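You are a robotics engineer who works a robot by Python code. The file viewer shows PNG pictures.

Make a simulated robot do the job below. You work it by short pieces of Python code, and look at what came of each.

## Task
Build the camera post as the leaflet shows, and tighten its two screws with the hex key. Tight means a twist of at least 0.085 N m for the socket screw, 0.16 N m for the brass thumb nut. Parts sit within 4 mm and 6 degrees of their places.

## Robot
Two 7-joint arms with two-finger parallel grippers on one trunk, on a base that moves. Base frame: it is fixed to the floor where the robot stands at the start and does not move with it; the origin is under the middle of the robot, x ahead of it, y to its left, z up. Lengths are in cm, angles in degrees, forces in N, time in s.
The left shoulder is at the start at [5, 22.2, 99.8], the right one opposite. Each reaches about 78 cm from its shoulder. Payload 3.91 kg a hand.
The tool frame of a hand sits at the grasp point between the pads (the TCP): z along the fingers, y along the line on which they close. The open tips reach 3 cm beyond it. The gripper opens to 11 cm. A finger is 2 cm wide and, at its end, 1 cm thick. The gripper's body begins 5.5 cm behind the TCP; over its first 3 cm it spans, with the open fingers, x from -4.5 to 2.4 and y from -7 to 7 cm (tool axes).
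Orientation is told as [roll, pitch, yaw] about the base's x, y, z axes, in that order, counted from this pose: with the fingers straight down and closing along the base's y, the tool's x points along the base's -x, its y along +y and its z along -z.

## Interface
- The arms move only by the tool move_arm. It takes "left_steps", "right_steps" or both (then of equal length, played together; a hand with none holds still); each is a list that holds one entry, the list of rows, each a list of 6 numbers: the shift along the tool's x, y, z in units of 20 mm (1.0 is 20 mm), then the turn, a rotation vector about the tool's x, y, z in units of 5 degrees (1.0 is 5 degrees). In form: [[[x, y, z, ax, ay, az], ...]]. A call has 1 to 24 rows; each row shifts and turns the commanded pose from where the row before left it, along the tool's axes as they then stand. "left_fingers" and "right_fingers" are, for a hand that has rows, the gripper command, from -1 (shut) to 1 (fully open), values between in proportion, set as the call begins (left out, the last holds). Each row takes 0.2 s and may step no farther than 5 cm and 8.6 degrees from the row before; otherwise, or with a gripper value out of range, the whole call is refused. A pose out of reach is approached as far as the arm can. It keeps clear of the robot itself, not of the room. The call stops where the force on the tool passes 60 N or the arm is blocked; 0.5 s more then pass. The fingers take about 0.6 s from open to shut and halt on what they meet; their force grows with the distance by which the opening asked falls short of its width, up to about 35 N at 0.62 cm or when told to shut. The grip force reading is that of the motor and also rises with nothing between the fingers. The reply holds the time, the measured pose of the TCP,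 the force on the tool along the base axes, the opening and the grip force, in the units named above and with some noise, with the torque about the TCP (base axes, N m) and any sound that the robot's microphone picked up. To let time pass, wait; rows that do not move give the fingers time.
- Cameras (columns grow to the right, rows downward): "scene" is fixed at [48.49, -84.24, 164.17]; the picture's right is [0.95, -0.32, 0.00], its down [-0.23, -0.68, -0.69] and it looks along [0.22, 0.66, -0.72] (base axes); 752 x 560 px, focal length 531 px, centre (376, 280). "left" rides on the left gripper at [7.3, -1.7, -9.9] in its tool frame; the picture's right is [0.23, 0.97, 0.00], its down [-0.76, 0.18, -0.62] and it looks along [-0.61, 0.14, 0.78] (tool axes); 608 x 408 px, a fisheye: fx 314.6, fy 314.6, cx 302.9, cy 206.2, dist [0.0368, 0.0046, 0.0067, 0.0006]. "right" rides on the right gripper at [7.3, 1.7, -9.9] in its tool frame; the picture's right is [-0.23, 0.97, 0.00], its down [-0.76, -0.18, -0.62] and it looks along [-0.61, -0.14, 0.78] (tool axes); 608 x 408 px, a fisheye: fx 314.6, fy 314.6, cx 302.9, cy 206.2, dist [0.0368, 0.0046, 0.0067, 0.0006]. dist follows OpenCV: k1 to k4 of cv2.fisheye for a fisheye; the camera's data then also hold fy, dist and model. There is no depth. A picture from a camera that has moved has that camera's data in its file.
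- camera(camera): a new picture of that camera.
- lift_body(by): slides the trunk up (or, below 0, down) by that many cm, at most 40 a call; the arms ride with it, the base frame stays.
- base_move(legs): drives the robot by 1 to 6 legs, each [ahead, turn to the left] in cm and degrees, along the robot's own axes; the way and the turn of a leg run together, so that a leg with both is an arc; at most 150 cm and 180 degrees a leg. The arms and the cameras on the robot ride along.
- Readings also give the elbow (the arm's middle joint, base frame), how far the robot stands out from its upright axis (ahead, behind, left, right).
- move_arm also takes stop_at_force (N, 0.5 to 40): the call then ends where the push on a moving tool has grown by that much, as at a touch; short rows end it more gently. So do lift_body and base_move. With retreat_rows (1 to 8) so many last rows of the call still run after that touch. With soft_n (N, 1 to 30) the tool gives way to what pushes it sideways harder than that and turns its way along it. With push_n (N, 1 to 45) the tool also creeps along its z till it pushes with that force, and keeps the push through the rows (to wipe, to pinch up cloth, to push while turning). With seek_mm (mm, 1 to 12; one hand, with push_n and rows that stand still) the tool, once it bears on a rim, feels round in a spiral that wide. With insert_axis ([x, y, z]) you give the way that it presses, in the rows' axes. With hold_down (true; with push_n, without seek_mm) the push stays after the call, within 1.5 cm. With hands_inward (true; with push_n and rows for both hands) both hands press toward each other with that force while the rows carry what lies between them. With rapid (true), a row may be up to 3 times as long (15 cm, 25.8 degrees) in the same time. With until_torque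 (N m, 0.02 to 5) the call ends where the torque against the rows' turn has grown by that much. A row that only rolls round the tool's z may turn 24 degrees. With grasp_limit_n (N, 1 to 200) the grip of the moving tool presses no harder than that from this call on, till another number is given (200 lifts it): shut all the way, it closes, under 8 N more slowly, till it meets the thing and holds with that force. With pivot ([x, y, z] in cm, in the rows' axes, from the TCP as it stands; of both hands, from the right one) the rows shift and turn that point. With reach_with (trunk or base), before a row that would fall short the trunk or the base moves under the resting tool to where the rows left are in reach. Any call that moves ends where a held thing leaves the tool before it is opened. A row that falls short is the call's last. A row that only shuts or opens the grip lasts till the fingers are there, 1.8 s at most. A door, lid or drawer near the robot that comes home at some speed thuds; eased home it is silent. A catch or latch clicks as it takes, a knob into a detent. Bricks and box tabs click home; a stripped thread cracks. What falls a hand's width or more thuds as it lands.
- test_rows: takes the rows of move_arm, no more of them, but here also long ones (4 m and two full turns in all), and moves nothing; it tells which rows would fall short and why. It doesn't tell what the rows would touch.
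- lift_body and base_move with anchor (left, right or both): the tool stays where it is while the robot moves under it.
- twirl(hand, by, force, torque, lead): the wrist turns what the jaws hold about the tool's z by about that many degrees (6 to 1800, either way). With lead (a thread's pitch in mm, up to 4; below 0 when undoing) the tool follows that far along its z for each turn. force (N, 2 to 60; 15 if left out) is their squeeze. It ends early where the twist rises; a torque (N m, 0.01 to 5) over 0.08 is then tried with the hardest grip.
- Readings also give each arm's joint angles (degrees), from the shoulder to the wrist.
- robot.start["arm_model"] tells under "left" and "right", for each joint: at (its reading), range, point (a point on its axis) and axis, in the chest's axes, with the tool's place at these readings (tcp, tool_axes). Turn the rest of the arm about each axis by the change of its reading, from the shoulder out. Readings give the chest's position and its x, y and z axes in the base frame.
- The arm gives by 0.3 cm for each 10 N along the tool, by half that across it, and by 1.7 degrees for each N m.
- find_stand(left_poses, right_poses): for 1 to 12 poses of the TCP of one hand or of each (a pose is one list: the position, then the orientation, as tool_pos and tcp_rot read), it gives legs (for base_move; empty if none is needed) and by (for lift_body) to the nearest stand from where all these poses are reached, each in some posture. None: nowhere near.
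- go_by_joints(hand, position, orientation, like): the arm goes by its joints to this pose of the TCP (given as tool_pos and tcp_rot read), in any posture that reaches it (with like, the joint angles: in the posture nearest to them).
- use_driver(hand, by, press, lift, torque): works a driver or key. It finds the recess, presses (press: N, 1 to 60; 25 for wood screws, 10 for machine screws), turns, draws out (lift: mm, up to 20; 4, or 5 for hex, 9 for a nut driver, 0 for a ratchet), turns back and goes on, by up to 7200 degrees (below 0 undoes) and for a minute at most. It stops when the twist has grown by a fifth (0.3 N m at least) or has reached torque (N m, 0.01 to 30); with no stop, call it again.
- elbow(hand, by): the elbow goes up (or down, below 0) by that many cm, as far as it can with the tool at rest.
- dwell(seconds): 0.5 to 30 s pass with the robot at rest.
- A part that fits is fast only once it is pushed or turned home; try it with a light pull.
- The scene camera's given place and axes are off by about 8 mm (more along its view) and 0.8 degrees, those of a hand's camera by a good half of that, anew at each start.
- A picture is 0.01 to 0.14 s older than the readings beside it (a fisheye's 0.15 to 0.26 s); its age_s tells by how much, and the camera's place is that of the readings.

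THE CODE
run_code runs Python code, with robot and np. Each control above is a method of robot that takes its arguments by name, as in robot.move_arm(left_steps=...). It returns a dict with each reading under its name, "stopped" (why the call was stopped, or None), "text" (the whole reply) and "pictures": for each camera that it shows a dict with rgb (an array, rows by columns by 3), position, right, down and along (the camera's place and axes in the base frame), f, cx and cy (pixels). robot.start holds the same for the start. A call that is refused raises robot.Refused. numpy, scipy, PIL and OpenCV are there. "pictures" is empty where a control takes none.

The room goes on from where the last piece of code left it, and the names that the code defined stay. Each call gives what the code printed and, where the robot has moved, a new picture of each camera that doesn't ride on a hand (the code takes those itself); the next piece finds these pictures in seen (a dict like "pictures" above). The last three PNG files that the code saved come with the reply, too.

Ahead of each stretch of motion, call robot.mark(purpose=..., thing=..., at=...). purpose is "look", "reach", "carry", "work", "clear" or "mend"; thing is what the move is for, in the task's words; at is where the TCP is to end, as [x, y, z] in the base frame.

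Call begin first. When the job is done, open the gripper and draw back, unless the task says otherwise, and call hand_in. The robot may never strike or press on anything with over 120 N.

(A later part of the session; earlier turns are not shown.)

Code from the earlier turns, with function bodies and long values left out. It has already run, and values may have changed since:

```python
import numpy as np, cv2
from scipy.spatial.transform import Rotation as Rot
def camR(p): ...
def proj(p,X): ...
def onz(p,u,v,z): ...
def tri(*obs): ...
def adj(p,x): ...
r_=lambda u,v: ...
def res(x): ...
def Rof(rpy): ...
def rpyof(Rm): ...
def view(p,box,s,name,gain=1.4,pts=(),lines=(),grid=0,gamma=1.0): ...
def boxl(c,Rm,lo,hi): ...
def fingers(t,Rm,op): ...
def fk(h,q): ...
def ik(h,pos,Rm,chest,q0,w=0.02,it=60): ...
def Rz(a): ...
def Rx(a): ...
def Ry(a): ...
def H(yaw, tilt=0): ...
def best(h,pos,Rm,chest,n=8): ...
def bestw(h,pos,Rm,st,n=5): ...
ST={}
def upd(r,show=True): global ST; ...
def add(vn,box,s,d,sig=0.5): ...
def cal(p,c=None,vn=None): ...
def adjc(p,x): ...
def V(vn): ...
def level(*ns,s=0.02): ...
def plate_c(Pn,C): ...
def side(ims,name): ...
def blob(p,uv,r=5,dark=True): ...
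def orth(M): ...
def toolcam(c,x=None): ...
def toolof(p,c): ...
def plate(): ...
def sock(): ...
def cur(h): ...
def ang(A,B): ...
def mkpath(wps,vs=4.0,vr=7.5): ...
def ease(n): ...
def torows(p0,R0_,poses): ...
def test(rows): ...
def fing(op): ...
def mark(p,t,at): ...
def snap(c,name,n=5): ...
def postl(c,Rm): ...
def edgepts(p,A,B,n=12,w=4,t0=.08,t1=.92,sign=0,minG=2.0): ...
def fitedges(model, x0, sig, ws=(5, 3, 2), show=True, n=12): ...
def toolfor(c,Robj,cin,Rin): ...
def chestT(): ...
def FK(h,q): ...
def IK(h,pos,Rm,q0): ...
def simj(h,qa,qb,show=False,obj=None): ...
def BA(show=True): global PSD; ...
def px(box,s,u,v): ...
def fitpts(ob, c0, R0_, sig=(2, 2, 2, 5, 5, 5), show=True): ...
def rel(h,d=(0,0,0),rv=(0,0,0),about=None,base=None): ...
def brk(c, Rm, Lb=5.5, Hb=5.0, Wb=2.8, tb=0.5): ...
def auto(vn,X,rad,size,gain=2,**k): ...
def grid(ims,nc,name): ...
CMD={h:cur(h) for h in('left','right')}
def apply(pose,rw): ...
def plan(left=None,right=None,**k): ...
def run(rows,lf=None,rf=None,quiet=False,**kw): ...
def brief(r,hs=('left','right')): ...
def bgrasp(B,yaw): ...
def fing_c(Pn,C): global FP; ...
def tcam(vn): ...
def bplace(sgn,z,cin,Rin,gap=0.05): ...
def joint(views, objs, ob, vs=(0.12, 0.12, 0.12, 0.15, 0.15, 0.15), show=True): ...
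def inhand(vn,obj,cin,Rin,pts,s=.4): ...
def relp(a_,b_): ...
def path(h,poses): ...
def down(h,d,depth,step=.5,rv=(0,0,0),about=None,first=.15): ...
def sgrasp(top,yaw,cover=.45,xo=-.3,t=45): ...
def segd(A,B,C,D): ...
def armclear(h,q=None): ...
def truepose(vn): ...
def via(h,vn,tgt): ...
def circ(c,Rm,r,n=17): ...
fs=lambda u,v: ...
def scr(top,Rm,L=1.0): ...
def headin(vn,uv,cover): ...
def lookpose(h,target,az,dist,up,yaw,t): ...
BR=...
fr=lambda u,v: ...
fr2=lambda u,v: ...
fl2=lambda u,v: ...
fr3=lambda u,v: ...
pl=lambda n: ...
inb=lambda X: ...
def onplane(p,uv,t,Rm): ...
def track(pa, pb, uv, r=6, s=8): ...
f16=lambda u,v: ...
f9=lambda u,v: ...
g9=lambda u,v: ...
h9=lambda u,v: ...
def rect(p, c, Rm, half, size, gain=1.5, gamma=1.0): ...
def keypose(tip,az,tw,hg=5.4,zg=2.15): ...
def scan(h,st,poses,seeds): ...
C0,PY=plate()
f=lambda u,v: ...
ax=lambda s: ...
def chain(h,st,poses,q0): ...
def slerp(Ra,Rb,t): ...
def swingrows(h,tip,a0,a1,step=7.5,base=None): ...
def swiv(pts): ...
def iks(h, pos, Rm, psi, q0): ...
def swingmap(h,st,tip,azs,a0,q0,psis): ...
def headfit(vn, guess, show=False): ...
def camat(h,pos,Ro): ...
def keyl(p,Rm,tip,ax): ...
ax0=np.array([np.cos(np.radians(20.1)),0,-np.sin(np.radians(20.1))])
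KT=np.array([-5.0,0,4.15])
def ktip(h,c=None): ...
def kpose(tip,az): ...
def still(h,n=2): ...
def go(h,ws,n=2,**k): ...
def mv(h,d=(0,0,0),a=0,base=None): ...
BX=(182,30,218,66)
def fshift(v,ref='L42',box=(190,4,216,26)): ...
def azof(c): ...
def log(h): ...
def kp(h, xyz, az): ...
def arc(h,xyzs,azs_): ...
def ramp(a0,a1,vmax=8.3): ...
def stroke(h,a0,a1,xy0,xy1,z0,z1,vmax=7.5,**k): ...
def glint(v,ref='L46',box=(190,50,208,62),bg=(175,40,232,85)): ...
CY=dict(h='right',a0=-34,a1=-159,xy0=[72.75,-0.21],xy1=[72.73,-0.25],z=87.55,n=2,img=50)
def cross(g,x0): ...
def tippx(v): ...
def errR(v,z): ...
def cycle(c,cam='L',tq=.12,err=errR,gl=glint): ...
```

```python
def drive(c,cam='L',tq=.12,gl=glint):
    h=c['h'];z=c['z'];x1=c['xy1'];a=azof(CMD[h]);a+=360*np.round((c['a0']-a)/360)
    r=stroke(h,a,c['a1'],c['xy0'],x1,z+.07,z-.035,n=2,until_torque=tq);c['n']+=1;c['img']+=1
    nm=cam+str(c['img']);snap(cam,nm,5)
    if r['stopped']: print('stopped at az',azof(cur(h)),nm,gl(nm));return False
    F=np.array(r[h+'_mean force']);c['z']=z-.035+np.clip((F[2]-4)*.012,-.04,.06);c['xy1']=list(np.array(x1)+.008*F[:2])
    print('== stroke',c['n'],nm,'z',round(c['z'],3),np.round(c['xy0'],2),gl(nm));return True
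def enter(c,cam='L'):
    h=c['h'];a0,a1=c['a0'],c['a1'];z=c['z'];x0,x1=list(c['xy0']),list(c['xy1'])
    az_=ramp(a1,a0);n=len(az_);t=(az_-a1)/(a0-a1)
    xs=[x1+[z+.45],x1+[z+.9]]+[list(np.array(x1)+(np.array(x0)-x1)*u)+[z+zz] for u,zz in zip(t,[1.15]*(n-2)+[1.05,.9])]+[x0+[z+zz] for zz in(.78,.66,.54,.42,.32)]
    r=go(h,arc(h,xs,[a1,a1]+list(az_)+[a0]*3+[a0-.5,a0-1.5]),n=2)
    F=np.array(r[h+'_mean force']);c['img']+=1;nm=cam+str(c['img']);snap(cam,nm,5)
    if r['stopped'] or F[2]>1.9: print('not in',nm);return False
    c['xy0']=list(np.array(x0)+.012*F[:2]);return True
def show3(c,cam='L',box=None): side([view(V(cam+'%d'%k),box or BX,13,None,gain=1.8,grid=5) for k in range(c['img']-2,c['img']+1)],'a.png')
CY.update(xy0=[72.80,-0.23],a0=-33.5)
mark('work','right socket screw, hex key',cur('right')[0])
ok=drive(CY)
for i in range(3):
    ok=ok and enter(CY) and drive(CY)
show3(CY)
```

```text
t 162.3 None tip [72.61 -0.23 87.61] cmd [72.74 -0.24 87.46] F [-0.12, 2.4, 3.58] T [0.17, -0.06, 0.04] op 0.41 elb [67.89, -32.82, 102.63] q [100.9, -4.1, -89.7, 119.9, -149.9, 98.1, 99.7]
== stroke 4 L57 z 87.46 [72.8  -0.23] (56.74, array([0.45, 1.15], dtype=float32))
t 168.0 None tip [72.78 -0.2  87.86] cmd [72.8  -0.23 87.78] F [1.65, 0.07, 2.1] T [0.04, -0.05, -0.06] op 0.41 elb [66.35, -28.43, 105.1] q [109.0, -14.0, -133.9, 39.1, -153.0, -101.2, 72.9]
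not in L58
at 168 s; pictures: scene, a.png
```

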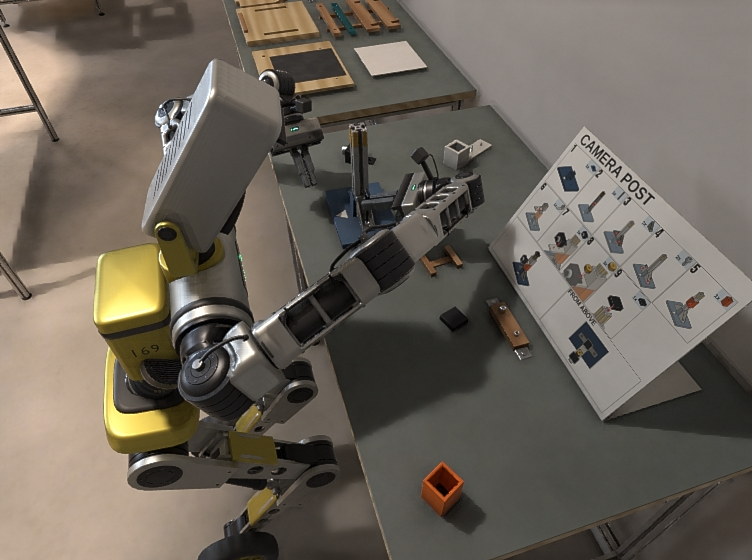

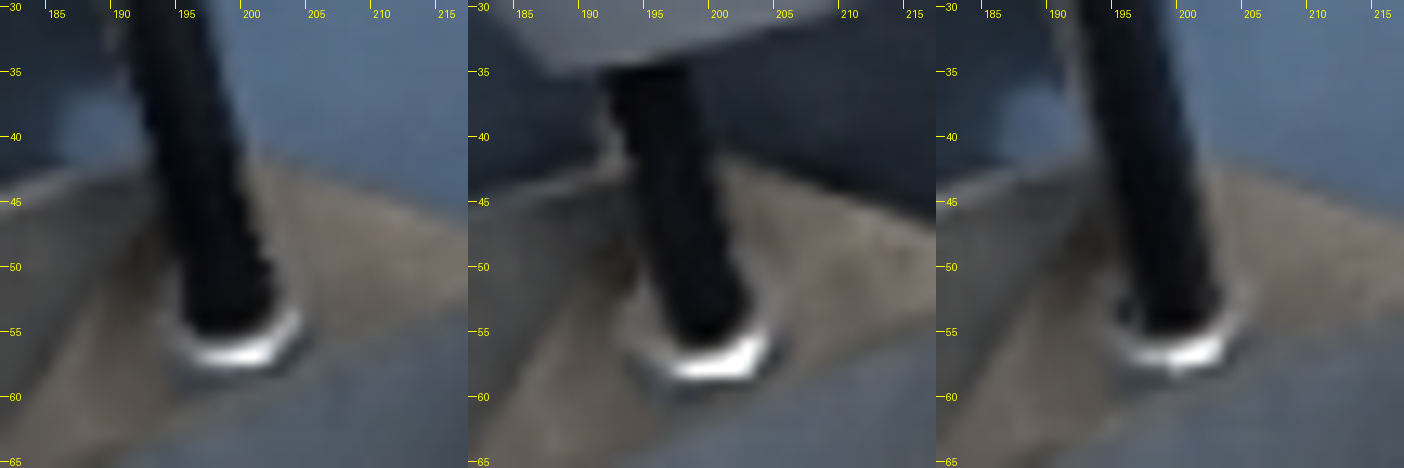

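```python
def sink(c,d=None,cam='L'):
    h=c['h'];z=c['z'];F=np.array(ST[h+'_mean force']);a=azof(CMD[h]);a+=360*np.round((c['a0']-a)/360)
    x=ktip(h,CMD[h])[:2];d=np.clip(.035*F[:2],-.08,.08) if d is None else np.array(d)
    r=go(h,arc(h,[list(x+.7*d)+[z+.3],list(x+d)+[z+.24],list(x+d)+[z+.17]],[a-.5,a-1.5,a-3]),n=2)
    F=np.array(r[h+'_mean force']);c['img']+=1;nm=cam+str(c['img']);snap(cam,nm,5)
    if r['stopped'] or F[2]>3.6: print('still not in',nm);return False
    c['xy0']=list(x+d+.015*F[:2]);return True
ok=sink(CY) and drive(CY)
for i in range(3):
    ok=ok and (enter(CY) or sink(CY)) and drive(CY)
show3(CY)
```

```text
t 169.1 None tip [72.81 -0.1  87.66] cmd [72.86 -0.23 87.63] F [0.19, -1.63, 0.91] T [-0.08, 0.04, 0.08] op 0.41 elb [66.45, -30.1, 105.89] q [110.9, -11.4, -134.0, 45.2, -152.3, -96.1, 72.1]
t 173.2 None tip [72.74 -0.26 87.65] cmd [72.74 -0.22 87.42] F [1.41, 1.68, 4.32] T [0.19, -0.24, 0.03] op 0.41 elb [67.74, -32.95, 102.59] q [100.1, -4.2, -89.4, 119.8, -150.5, 98.5, 98.9]
== stroke 5 L60 z 87.429 [72.86 -0.25] (56.68, array([0.2 , 0.54], dtype=float32))
t 178.8 None tip [72.82 -0.27 87.94] cmd [72.86 -0.25 87.75] F [-0.4, 0.14, -0.02] T [0.02, 0.03, -0.02] op 0.41 elb [66.43, -28.73, 104.89] q [108.6, -13.7, -132.8, 39.1, -154.2, -100.9, 73.3]
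t 182.9 None tip [72.66 -0.22 87.57] cmd [72.75 -0.21 87.39] F [0.09, 0.14, 2.32] T [-0.02, -0.07, 0.02] op 0.41 elb [67.75, -32.52, 102.63] q [101.8, -4.4, -89.9, 119.6, -149.1, 97.9, 100.1]
== stroke 6 L62 z 87.374 [72.86 -0.25] (56.94, array([0.26, 0.64], dtype=float32))
t 188.7 None tip [72.92 -0.16 87.81] cmd [72.86 -0.25 87.69] F [-0.3, -0.32, -0.33] T [-0.03, 0.0, 0.03] op 0.41 elb [66.58, -28.76, 104.49] q [108.4, -13.6, -131.9, 38.7, -154.9, -101.1, 73.5]
t 192.8 None tip [72.88 -0.15 87.64] cmd [72.75 -0.21 87.34] F [-1.07, 0.85, 3.19] T [0.05, -0.05, 0.07] op 0.41 elb [67.68, -33.02, 103.02] q [102.0, -4.0, -90.0, 119.7, -148.7, 97.1, 100.1]
== stroke 7 L64 z 87.329 [72.85 -0.25] (57.34, array([0.12, 0.52], dtype=float32))
t 198.6 None tip [72.82 -0.   87.94] cmd [72.85 -0.25 87.65] F [0.08, -0.19, -0.26] T [0.0, -0.03, 0.01] op 0.41 elb [66.49, -28.18, 104.24] q [107.9, -13.9, -132.3, 38.2, -154.8, -101.4, 73.4]
t 202.7 None tip [72.74 -0.23 87.6 ] cmd [72.74 -0.2  87.29] F [0.52, 0.39, 2.38] T [0.05, -0.07, -0.01] op 0.41 elb [67.82, -32.72, 103.02] q [101.5, -4.2, -89.6, 119.5, -148.9, 97.7, 99.4]
== stroke 8 L66 z 87.274 [72.85 -0.26] (57.27, array([0.37, 0.63], dtype=float32))
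at 203 s; pictures: scene, a.png
```

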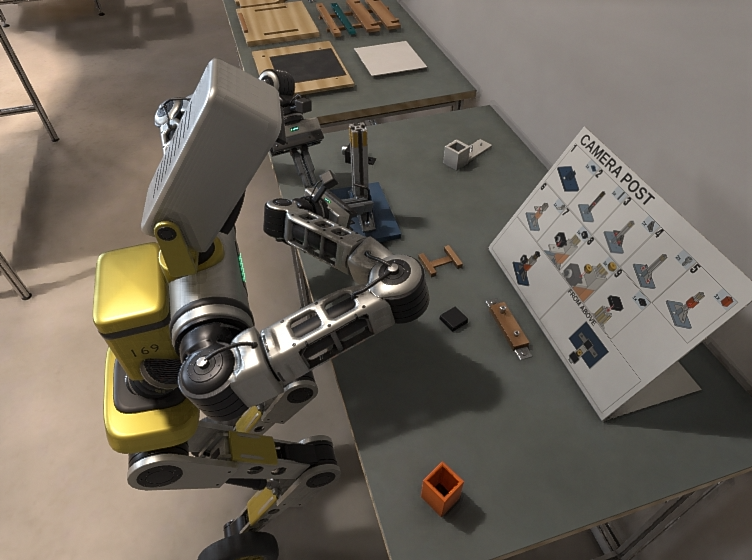

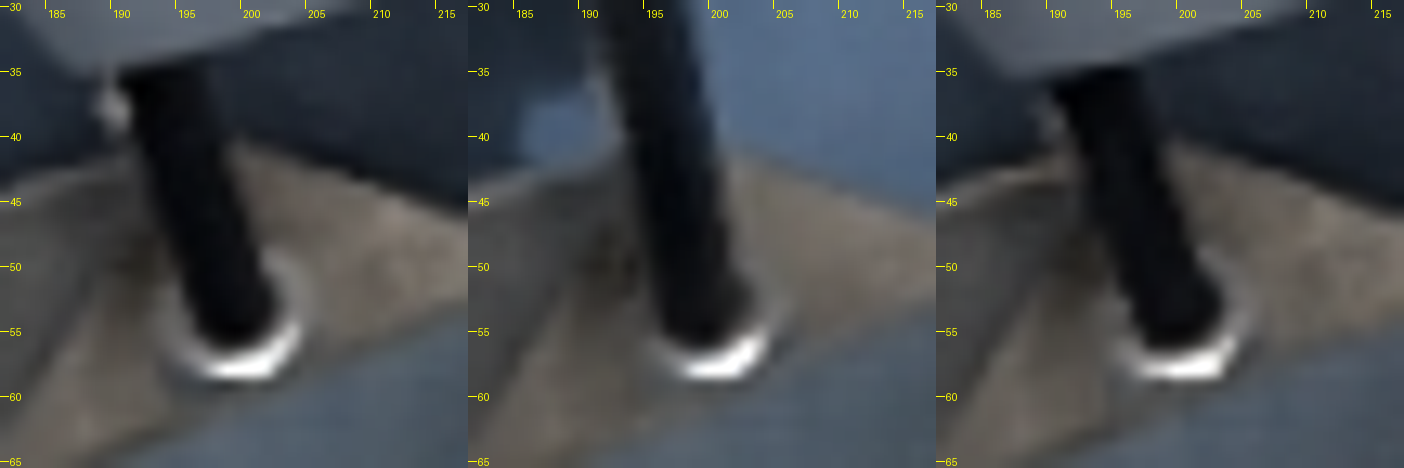

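```python
pR=snap('R','R66')
side([view(tcam(v),(175,85,325,185),4.6,None,grid=10,gain=2.2,lines=[[KT,KT+9*ax0]]) for v in('R40','R66')],'b.png')
p=V('L66')
print(BR)
ims=[]
for v in('L41','L66'):
    ims.append(view(V(v),(170,20,240,80),10,None,gain=1.8,grid=10,lines=[[ktip('right')+[0,0,.3],ktip('right')+[0,0,6]]]))
side(ims,'a.png')
```

```text
(array([72.94,  3.76, 86.53]), array([[-0.06,  1.  ,  0.  ],
       [-1.  , -0.06, -0.  ],
       [-0.  ,  0.  ,  1.  ]]))
at 203 s; pictures: b.png, a.png
```

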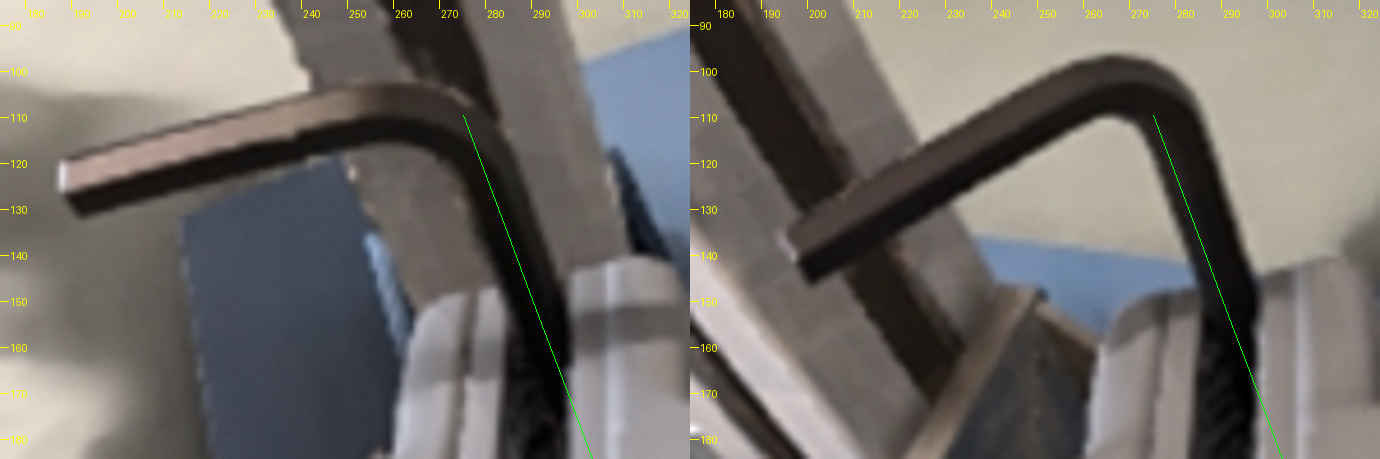

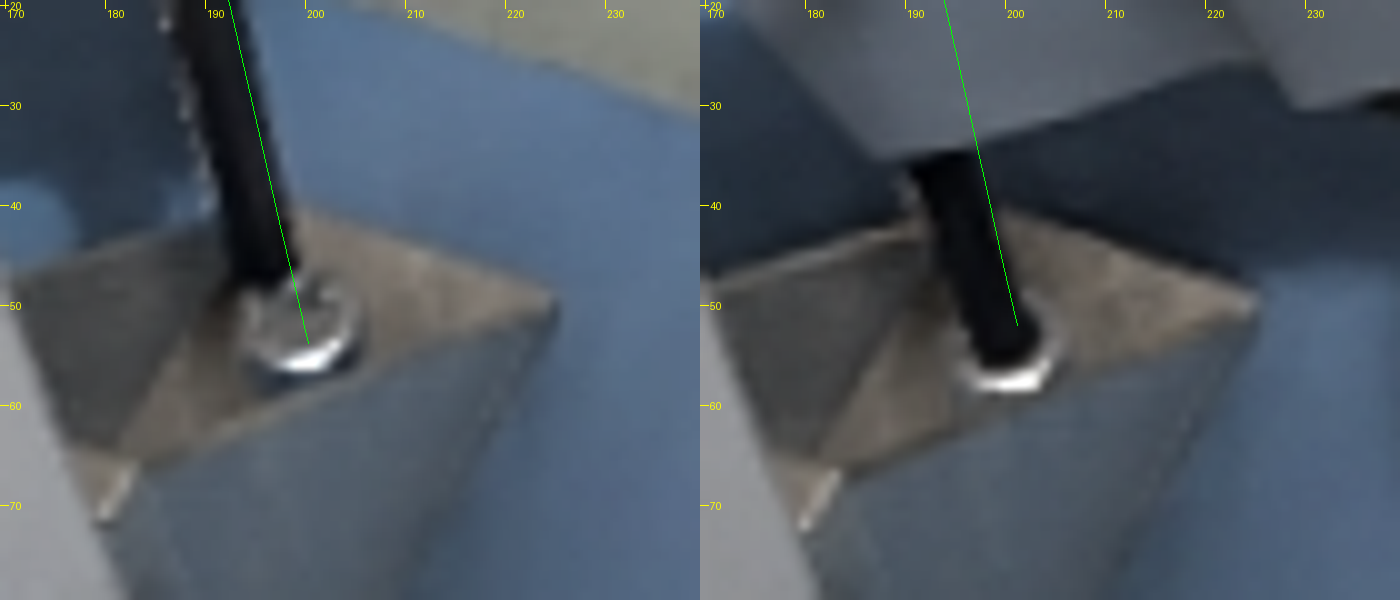

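```python
vs=('L46','L50','L53','L57','L60','L62','L64','L66')
ims=[view(V(v),(178,22,212,62),10,None,gain=2.2,grid=10) for v in vs]
side(ims[:4],'a.png');side(ims[4:],'b.png')
for v in vs:
    g=V(v)['f32'].astype(float);sh=glint(v)[1]
    e=[cross(g[r_,194:206].mean(1),194) for r_ in(43,44,45,46,47)]
    e2=[cross(g[r_,193:203,2],193) for r_ in(36,37,38)]
    print(v,np.round(np.mean(e)-sh[0],2),np.round(np.mean(e2)-sh[0],2),sh)
```

```text
L46 200.8 198.93 [ 0. -0.]
L50 200.39 198.23 [0.16 0.8 ]
L53 200.45 198.26 [0.42 0.95]
L57 200.65 198.18 [0.45 1.15]
L60 200.59 197.91 [0.2  0.54]
L62 200.44 197.33 [0.26 0.64]
L64 200.21 196.81 [0.12 0.52]
L66 200.0 196.8 [0.37 0.63]
at 203 s; pictures: a.png, b.png
```

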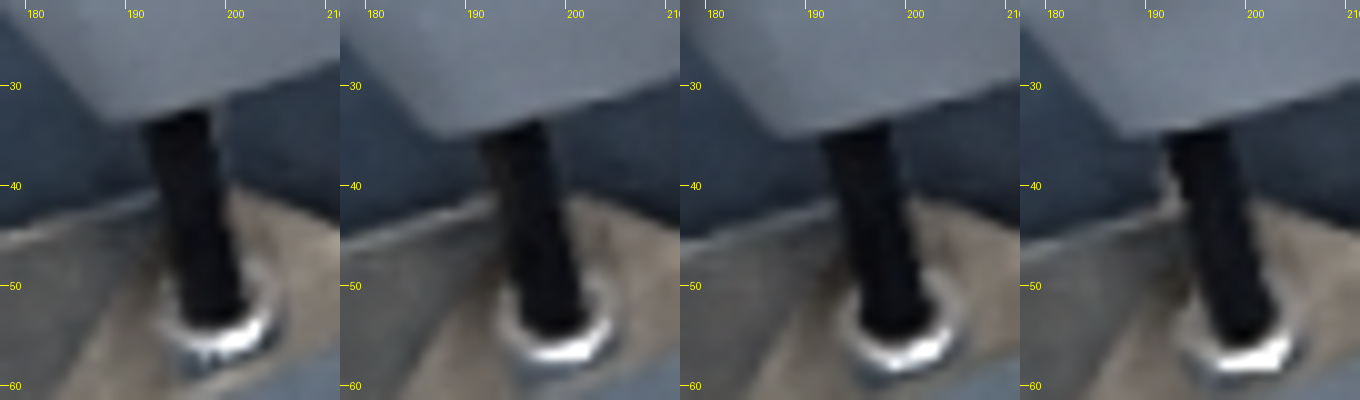

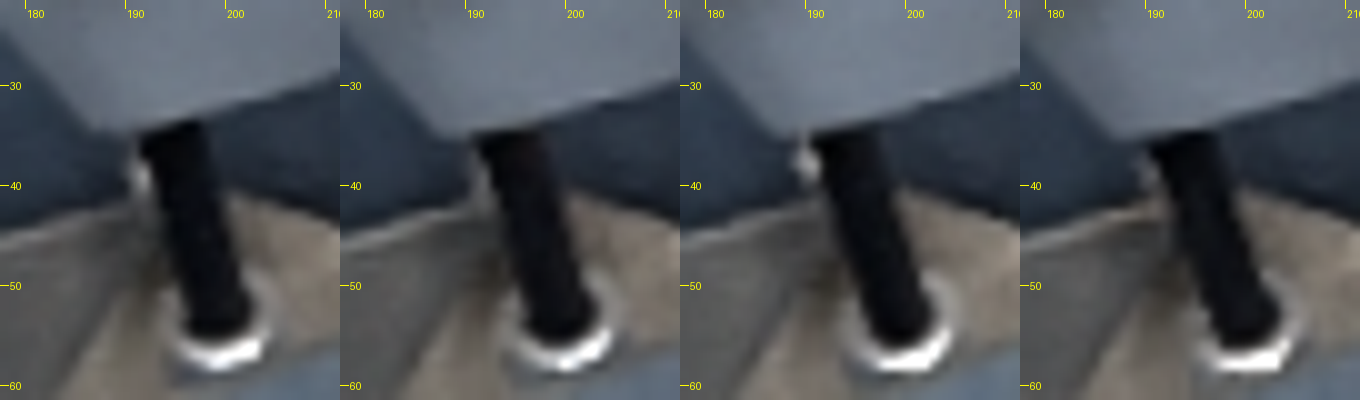

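```python
def bend(v):
    g=V(v)['f32'].astype(float).mean(2);tops=[]
    for u in range(258,276):
        col=g[85:112,u];th=(col[:3].mean()+col.min())/2;i=np.argmax(col<th);tops.append(85+i-1+(col[i-1]-th)/(col[i-1]-col[i]))
    e=[cross(g[r_,280:300],280) for r_ in(118,120,122,124)]
    return round(min(tops),2),round(float(np.mean(e)),2)
print(bend('R66'))
ok=True
for i in range(2):
    ok=ok and (enter(CY) or sink(CY)) and drive(CY)
    nm='R%d'%CY['img'];snap('R',nm,3);print('bend',bend(nm))
show3(CY)
side([view(tcam(v),(175,85,325,185),4.6,None,grid=10,gain=2.2) for v in('R66',nm)],'b.png')
```

```text
(np.float64(96.64), 289.39)
t 208.4 None tip [72.77 -0.09 87.88] cmd [72.85 -0.26 87.59] F [-1.93, 0.13, 0.93] T [0.0, 0.14, 0.01] op 0.41 elb [66.48, -28.23, 104.55] q [107.8, -14.0, -132.3, 37.6, -154.7, -101.9, 74.0]
t 212.6 None tip [72.6  -0.18 87.64] cmd [72.75 -0.2  87.24] F [1.06, 1.21, 2.52] T [0.12, -0.2, 0.02] op 0.41 elb [67.69, -33.01, 103.34] q [102.1, -4.1, -90.1, 119.6, -148.6, 97.4, 100.4]
== stroke 9 L68 z 87.222 [72.83 -0.25] (57.78, array([0.2 , 0.81], dtype=float32))
bend (np.float64(95.74), 289.78)
t 218.3 None tip [72.83 -0.12 87.85] cmd [72.83 -0.25 87.54] F [-1.68, -0.22, 1.44] T [0.0, 0.13, 0.02] op 0.41 elb [66.04, -28.08, 104.86] q [108.7, -14.7, -135.4, 37.9, -151.6, -102.1, 72.7]
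t 222.4 None tip [72.67 -0.14 87.49] cmd [72.76 -0.19 87.19] F [-0.64, 0.28, 2.3] T [0.07, -0.02, 0.01] op 0.41 elb [67.74, -33.18, 102.67] q [101.4, -4.1, -89.3, 119.6, -149.0, 97.9, 99.6]
== stroke 10 L70 z 87.166 [72.81 -0.26] (57.59, array([0.09, 0.31], dtype=float32))
bend (np.float64(94.66), 290.0)
at 222 s; pictures: scene, a.png, b.png
```

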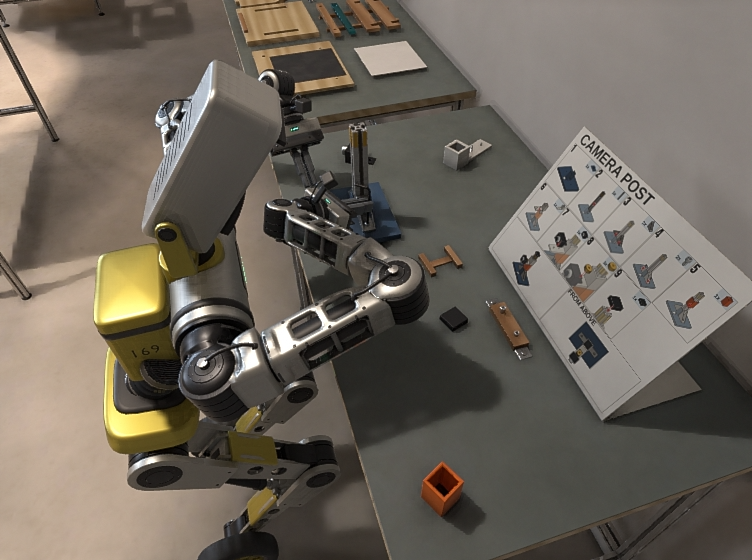

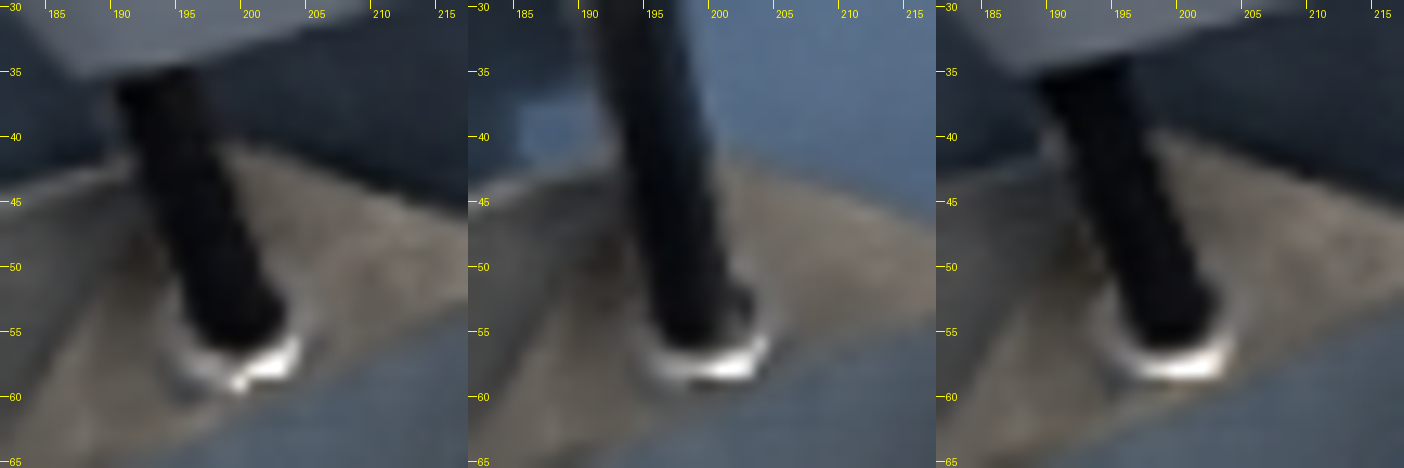

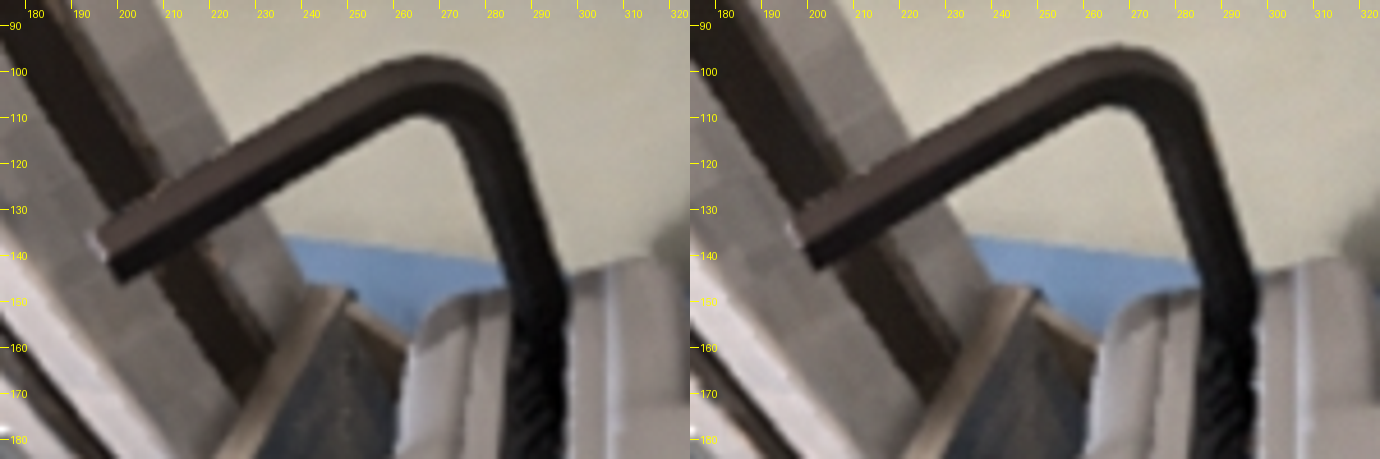

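```python
GL0=glint('L70')[0]
K=np.array([62.5,-0.5,94.0]);KT=np.array([-5.1,0,4.18]);print('cmd tip',ktip('right',CMD['right']),'meas',ktip('right'))
CMD['right']=cur('right')
def kp2(tip,az,T):
    Rm=H(az,-T);return np.array(tip,float)-Rm@KT,Rm
t0=ktip('right')
RLp=H(95,-70);Gp=K+[0,0,1.8];Lfin=Gp-1.6*RLp[:,2];Lpre=Lfin-2.6*Rz(95)@[-1,0,0]
wr=[rel('right',(0,0,1.2)),kp2(t0+[-.3,-.5,4.2],-140,71),kp2([67.5,-2,93.5],-105,73),kp2(K,-85,74)]
wl=[(CMD['left'][0]+[0,.3,0],H(97,-52)),(Lpre+[0,3,.3],H(96,-64)),(Lpre,RLp)]
rows=plan(left=wl,right=wr,vs=2.0,vr=6.5)
r=test(rows)
cl,cr=CMD['left'],CMD['right']
def bodypts(c,op=1):
    P=[[x,y,z] for x in(-4.5,-1,2.4) for y in np.linspace(-7,7,5) for z in(-5.5,-8.5,-12)]+[[x,s*(op/2+1.2),z] for x in(-1,1) for s in(-1,1) for z in(2.8,0,-3)]+[[7.3+a,b,-9.9+d] for a in(-2,2) for b in(-3.5,3.5) for d in(-2,2)]
    return c[0]+np.array(P)@c[1].T
from scipy.spatial.distance import cdist
for a_,b_ in zip(rows['left'],rows['right']):
    cl=apply(cl,[a_]);cr=apply(cr,[b_]);A=bodypts(cl,2);B=bodypts(cr)
    print(np.round(ktip('right',cr),1),round(azof(cr)),np.round(cl[0],1),'gap',round(cdist(A,B).min(),1),'post',[round(float(np.hypot(*(X[:,:2]-C0[:2]).T).min()),1) for X in(A,B)])
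```

```text
cmd tip [72.75 -0.19 87.08] meas [72.66 -0.14 87.39]
{'left': 14, 'right': 14} every row is in reach
[72.7 -0.1 88.5] -158 [62.6 10.2 96.6] gap 4.3 post [8.2, 3.7]
[72.6 -0.1 89.8] -153 [62.6 10.3 96.6] gap 5.3 post [8.3, 3.7]
[72.5 -0.4 90.8] -147 [62.6 10.3 96.6] gap 6.6 post [8.3, 4.0]
[72.4 -0.6 91.5] -141 [62.6 10.1 96.6] gap 7.8 post [8.2, 4.4]
[72.1 -0.8 92. ] -135 [62.5  9.4 96.6] gap 8.5 post [8.2, 4.8]
[71.5 -1.2 92.4] -129 [62.3  8.7 96.6] gap 8.2 post [8.2, 5.5]
[70.6 -1.5 92.8] -123 [62.3  8.  96.6] gap 7.5 post [8.2, 6.5]
[69.6 -1.8 93.1] -117 [62.2  7.3 96.6] gap 6.8 post [7.7, 7.5]
[68.5 -2.  93.3] -111 [62.1  6.6 96.6] gap 6.0 post [7.3, 7.9]
[67.4 -2.  93.5] -105 [62.1  5.9 96.6] gap 5.2 post [6.8, 8.3]
[66.1 -1.7 93.7] -99 [62.1  5.2 96.6] gap 4.4 post [6.3, 8.6]
[64.6 -1.3 93.9] -93 [62.1  4.5 96.5] gap 4.0 post [5.9, 9.2]
[63.3 -0.8 94. ] -88 [62.1  3.9 96.4] gap 2.9 post [5.5, 9.9]
[62.5 -0.5 94. ] -85 [62.1  3.6 96.3] gap 2.4 post [5.4, 10.3]
at 222 s; pictures: scene
```

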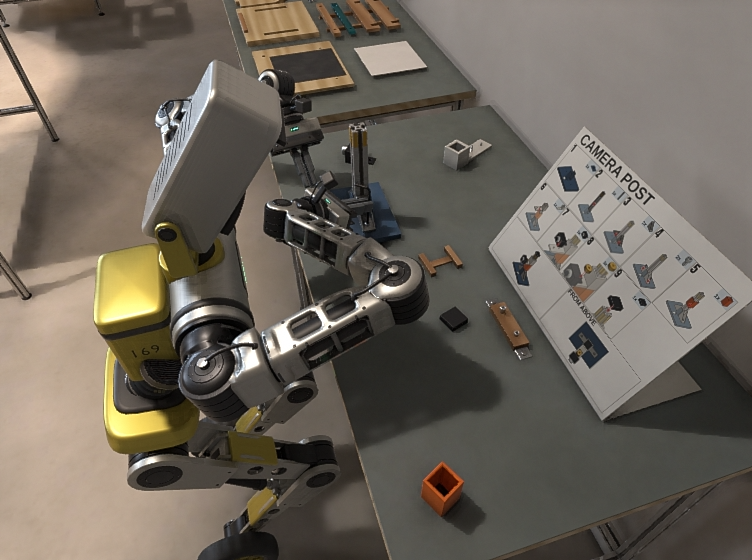

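```python
mark('mend','hex key, deeper grip',wr[-1][0])
r=run(rows,lf=2.0)
pL=snap('L','L71',5);pR=snap('R','R71',5);pS=snap('S','S71',4)
ax1=np.array([np.cos(np.radians(16)),0,-np.sin(np.radians(16))])
kl=keyl(*cur('right'),KT,ax1)
view(pL,(200,0,420,260),4,'a.png',grid=20,gain=1.8,lines=kl[:1]+[[ktip('right'),ktip('right')+cur('right')[1]@ax1*9]])
view(pR,(150,50,420,300),4,'b.png',grid=20,gain=1.8)
auto(pS,K+[0,0,5],9,900,gain=1.5,lines=[[ktip('right'),ktip('right')+cur('right')[1]@ax1*9]]).save('c.png')
```

```text
t 225.6 stopped: None
  left [62.18, 3.49, 96.2] [0.9, 69.6, 95.3] F [0.1, 0.5, 0.0] T [-0.02, -0.01, 0.02] op 1.99 gf 0.1 
    q [90.1, 98.5, -75.6, 135.8, -23.4, 54.6, -60.3] elb [37.48, 37.4, 97.52]
  right [62.99, -3.15, 99.83] [-0.5, 73.9, -85.4] F [-0.5, 0.1, -0.1] T [-0.02, -0.02, -0.01] op 0.41 gf 34.8 
    q [102.0, 29.6, -84.2, 123.6, -71.8, 19.9, -3.0] elb [64.89, -50.06, 102.72]
  err left [ 0.04 -0.1  -0.15] [ 0.37  0.35 -0.54]
  err right [ 0.26 -0.05 -0.22] [-0.11  0.13  0.08]
at 226 s; pictures: scene, a.png, b.png, c.png
```

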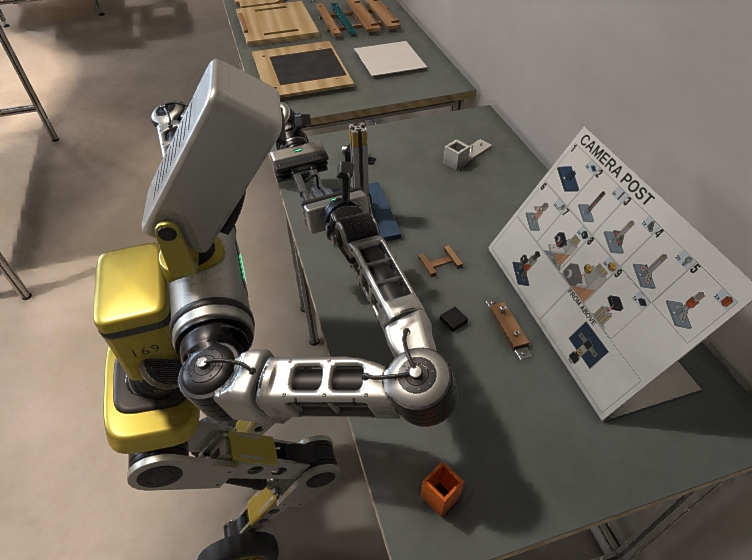

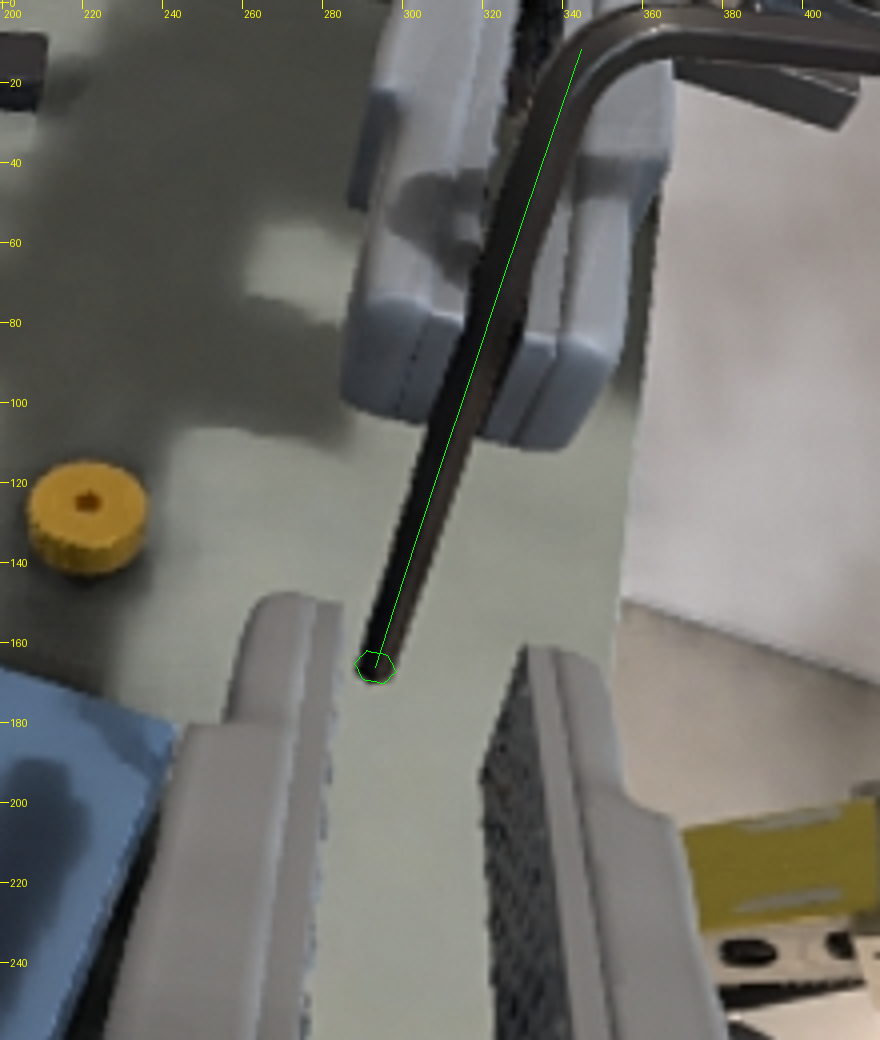

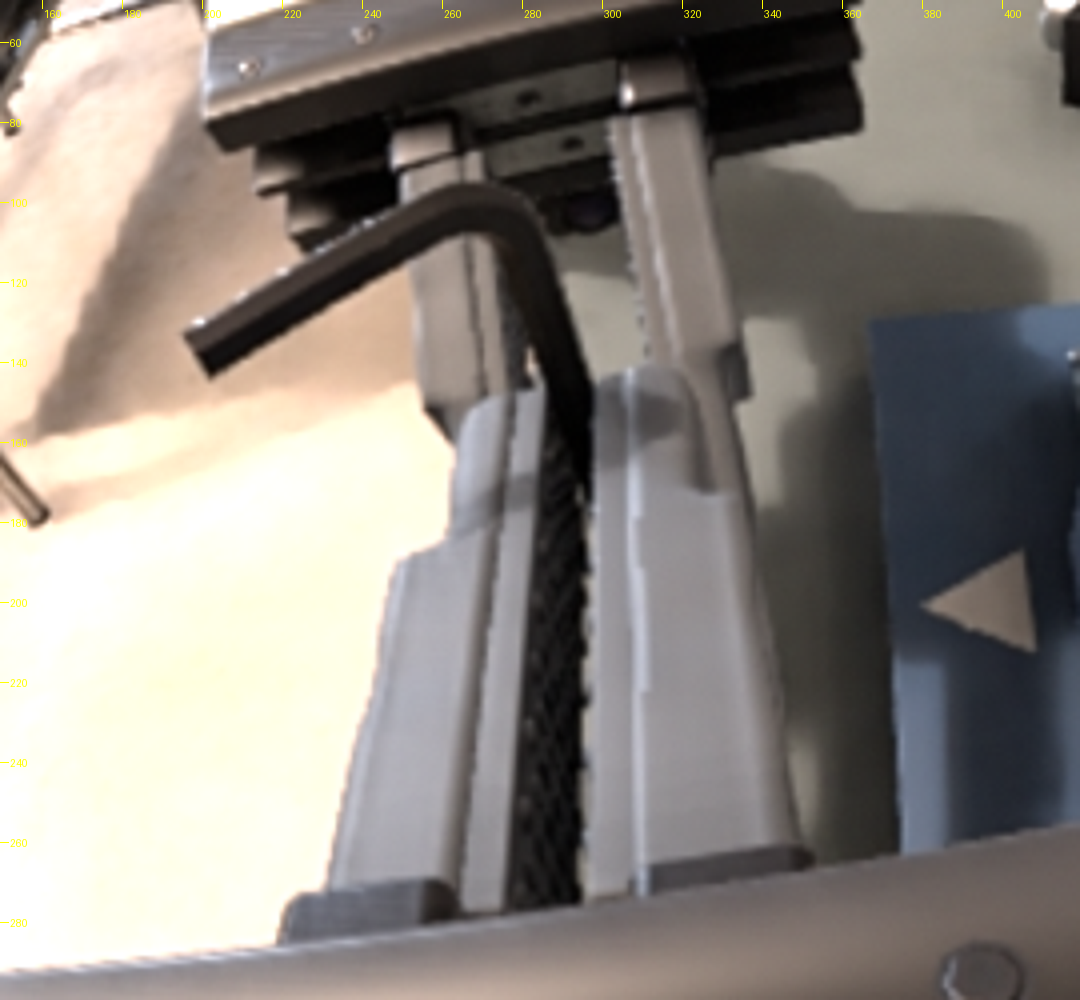

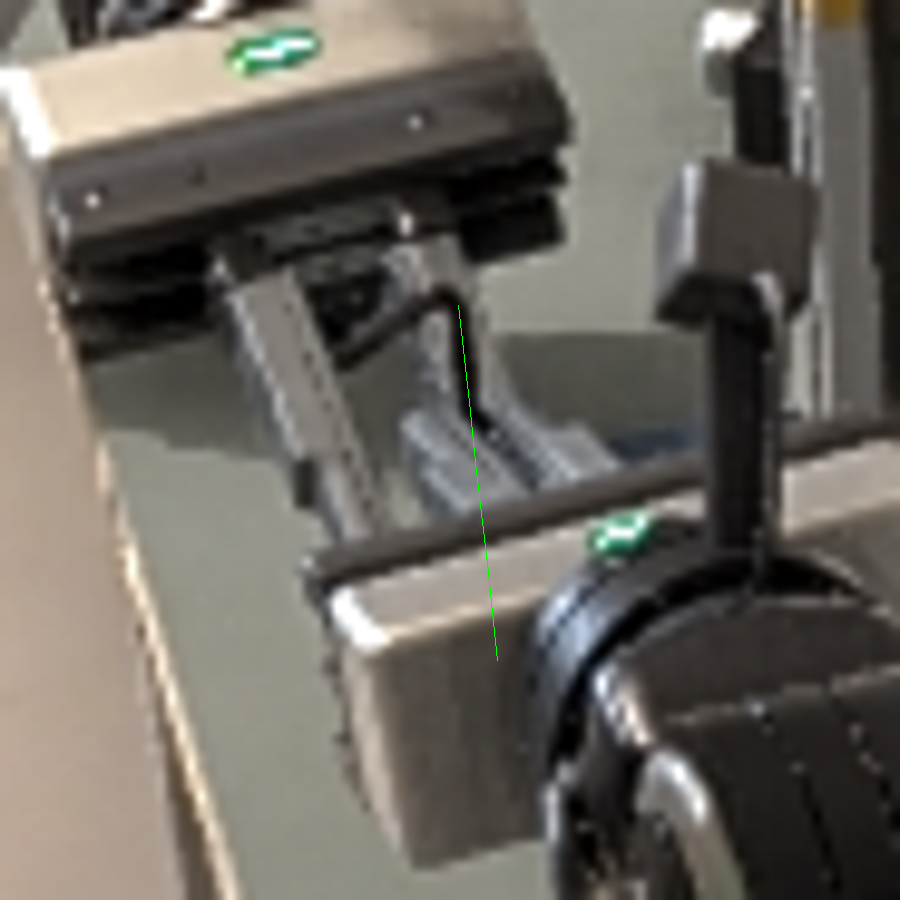

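```python
def intool(vn,X):
    p=V(vn);t=tcam(vn);return t['position']+camR(t)@(camR(p).T@(np.array(X)-p['position']))
tipw=ktip('right');axw=cur('right')[1]@ax1
tl=intool('L71',tipw);gl_=intool('L71',tipw+1.8*axw);al=intool('L71',tipw+axw)-tl
print(tl,gl_,al)
b=CMD['left'];rollfix=np.degrees(np.arctan2(al[1],al[0]))
Rn=b[1]@Rot.from_rotvec([0,0,rollfix],degrees=True).as_matrix()
Lp=b[0]+b[1]@gl_-Rn@np.array([0,0,1.6]);print(Lp,Lfin,rollfix)
mark('mend','hex key, deeper grip',Lp)
r=run(plan(left=[(b[0]+b[1]@[0,gl_[1],0]+.3*(Lp-b[0]),Rn),(Lp,Rn)],vs=1.0,n=4),lf=1.5)
pL=snap('L','L72',5)
tc=tcam('L72');tn=Rn.T@(b[0]+b[1]@tl-Lp);an_=Rn.T@b[1]@al;print(tn,an_)
view(tc,(230,0,420,260),4,'a.png',grid=20,gain=1.8,lines=[[tn,tn+9*an_]])
```

```text
[-0.86 -0.35  4.68] [ 0.83 -0.35  4.05] [ 0.94  0.   -0.35]
[62.71  1.04 96.29] [62.37  1.   96.35] 0.10663708648638204
t 226.8 stopped: None
  left [62.88, 0.97, 96.26] [1.0, 69.6, 95.4] F [0.2, -0.8, 0.1] T [0.0, -0.04, 0.03] op 1.5 gf 0.0 
    q [89.3, 93.4, -74.5, 137.3, -26.9, 49.3, -55.5] elb [40.16, 37.39, 97.48]
  err left [ 0.17 -0.07 -0.03] [ 0.36  0.48 -0.5 ]
[-1.69  0.    2.23] [ 0.94 -0.   -0.35]
at 227 s; pictures: scene, a.png
```

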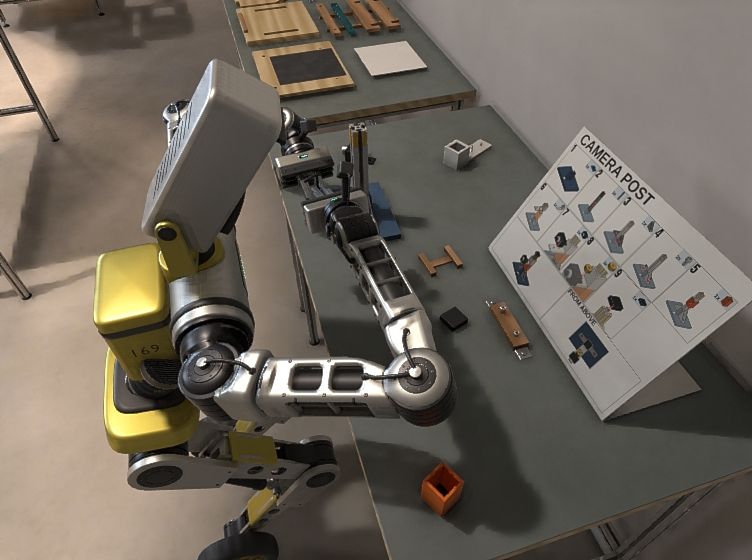

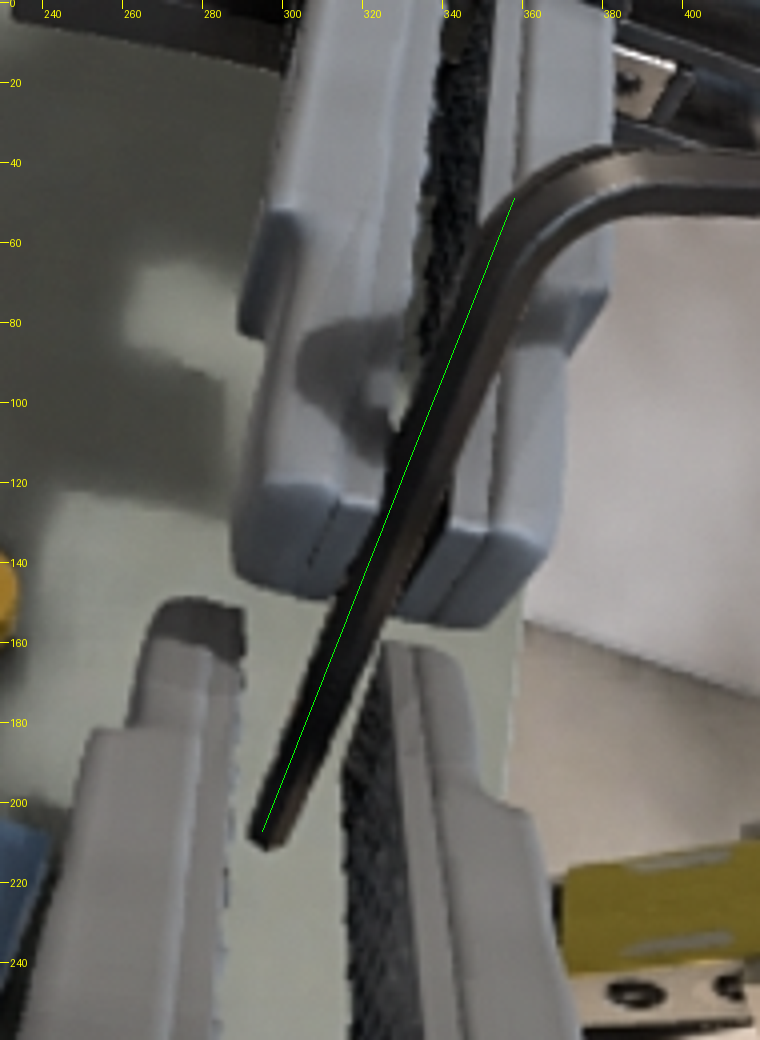

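```python
b=CMD['left'];w=(b[0]+.07*b[1][:,1],b[1])
r=run(path('left',[w]*4),lf=0)
print('right F',r['right_wrist_force'],r['right_opening'])
pL=snap('L','L73',4)
if .3<r['left_opening']<.6:
    b=CMD['right'];tipc=b[0]+b[1]@KT
    Rn=b[1]@Rot.from_rotvec([0,-4,0],degrees=True).as_matrix()
    axn=Rn.T@b[1]@ax1;print('axis in new tool',axn,np.degrees(np.arctan2(-axn[2],axn[0])))
    if abs(np.degrees(np.arctan2(-axn[2],axn[0]))-20)>1:
        Rn=b[1]@Rot.from_rotvec([0,4,0],degrees=True).as_matrix();axn=Rn.T@b[1]@ax1;print(axn)
    Pn=tipc+5.7*(b[1]@ax1)-1.2*Rn[:,2];KTn=Rn.T@(tipc-Pn);print(Pn-b[0],KTn)
    r=run(path('right',[b,b,((b[0]*2+Pn)/3,slerp(b[1],Rn,1/3)),((b[0]+2*Pn)/3,slerp(b[1],Rn,2/3)),(Pn,Rn)]),rf=1.4)
    pL=snap('L','L74',5);pR=snap('R','R74',5)
    side([view(V(v),(250,0,420,230),4,None,grid=20,gain=1.8) for v in('L73','L74')],'a.png')
    view(tcam('R74'),(180,60,380,260),5,'b.png',grid=20,gain=1.8,lines=[[KTn,KTn+9*axn]])
```

```text
t 227.9 stopped: None
  left [62.84, 0.95, 96.26] [0.6, 69.7, 95.3] F [-0.3, -0.5, -0.3] T [0.01, 0.01, 0.03] op 0.39 gf 35.2 
    q [89.3, 93.5, -74.4, 137.4, -27.0, 49.3, -55.5] elb [39.96, 37.63, 97.29]
  err left [ 0.19 -0.09 -0.03] [ 0.27  0.33 -0.23]
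right F [0.1, 0.4, 0.6] 0.41
axis in new tool [ 0.94 -0.   -0.34] 20.000000000000007
[-0.13  1.48  0.06] [-5.36  0.    3.15]
t 229.5 stopped: None
  right [62.95, -1.58, 100.09] [-1.1, 69.8, -86.1] F [0.5, -0.7, -0.2] T [-0.01, 0.04, -0.02] op 1.43 gf 0.0 
    q [105.9, 25.7, -84.9, 120.7, -71.3, 23.0, 0.2] elb [65.1, -48.17, 104.68]
  err right [ 0.35  0.04 -0.02] [-0.23  0.36 -0.07]
at 230 s; pictures: scene, a.png, b.png
```

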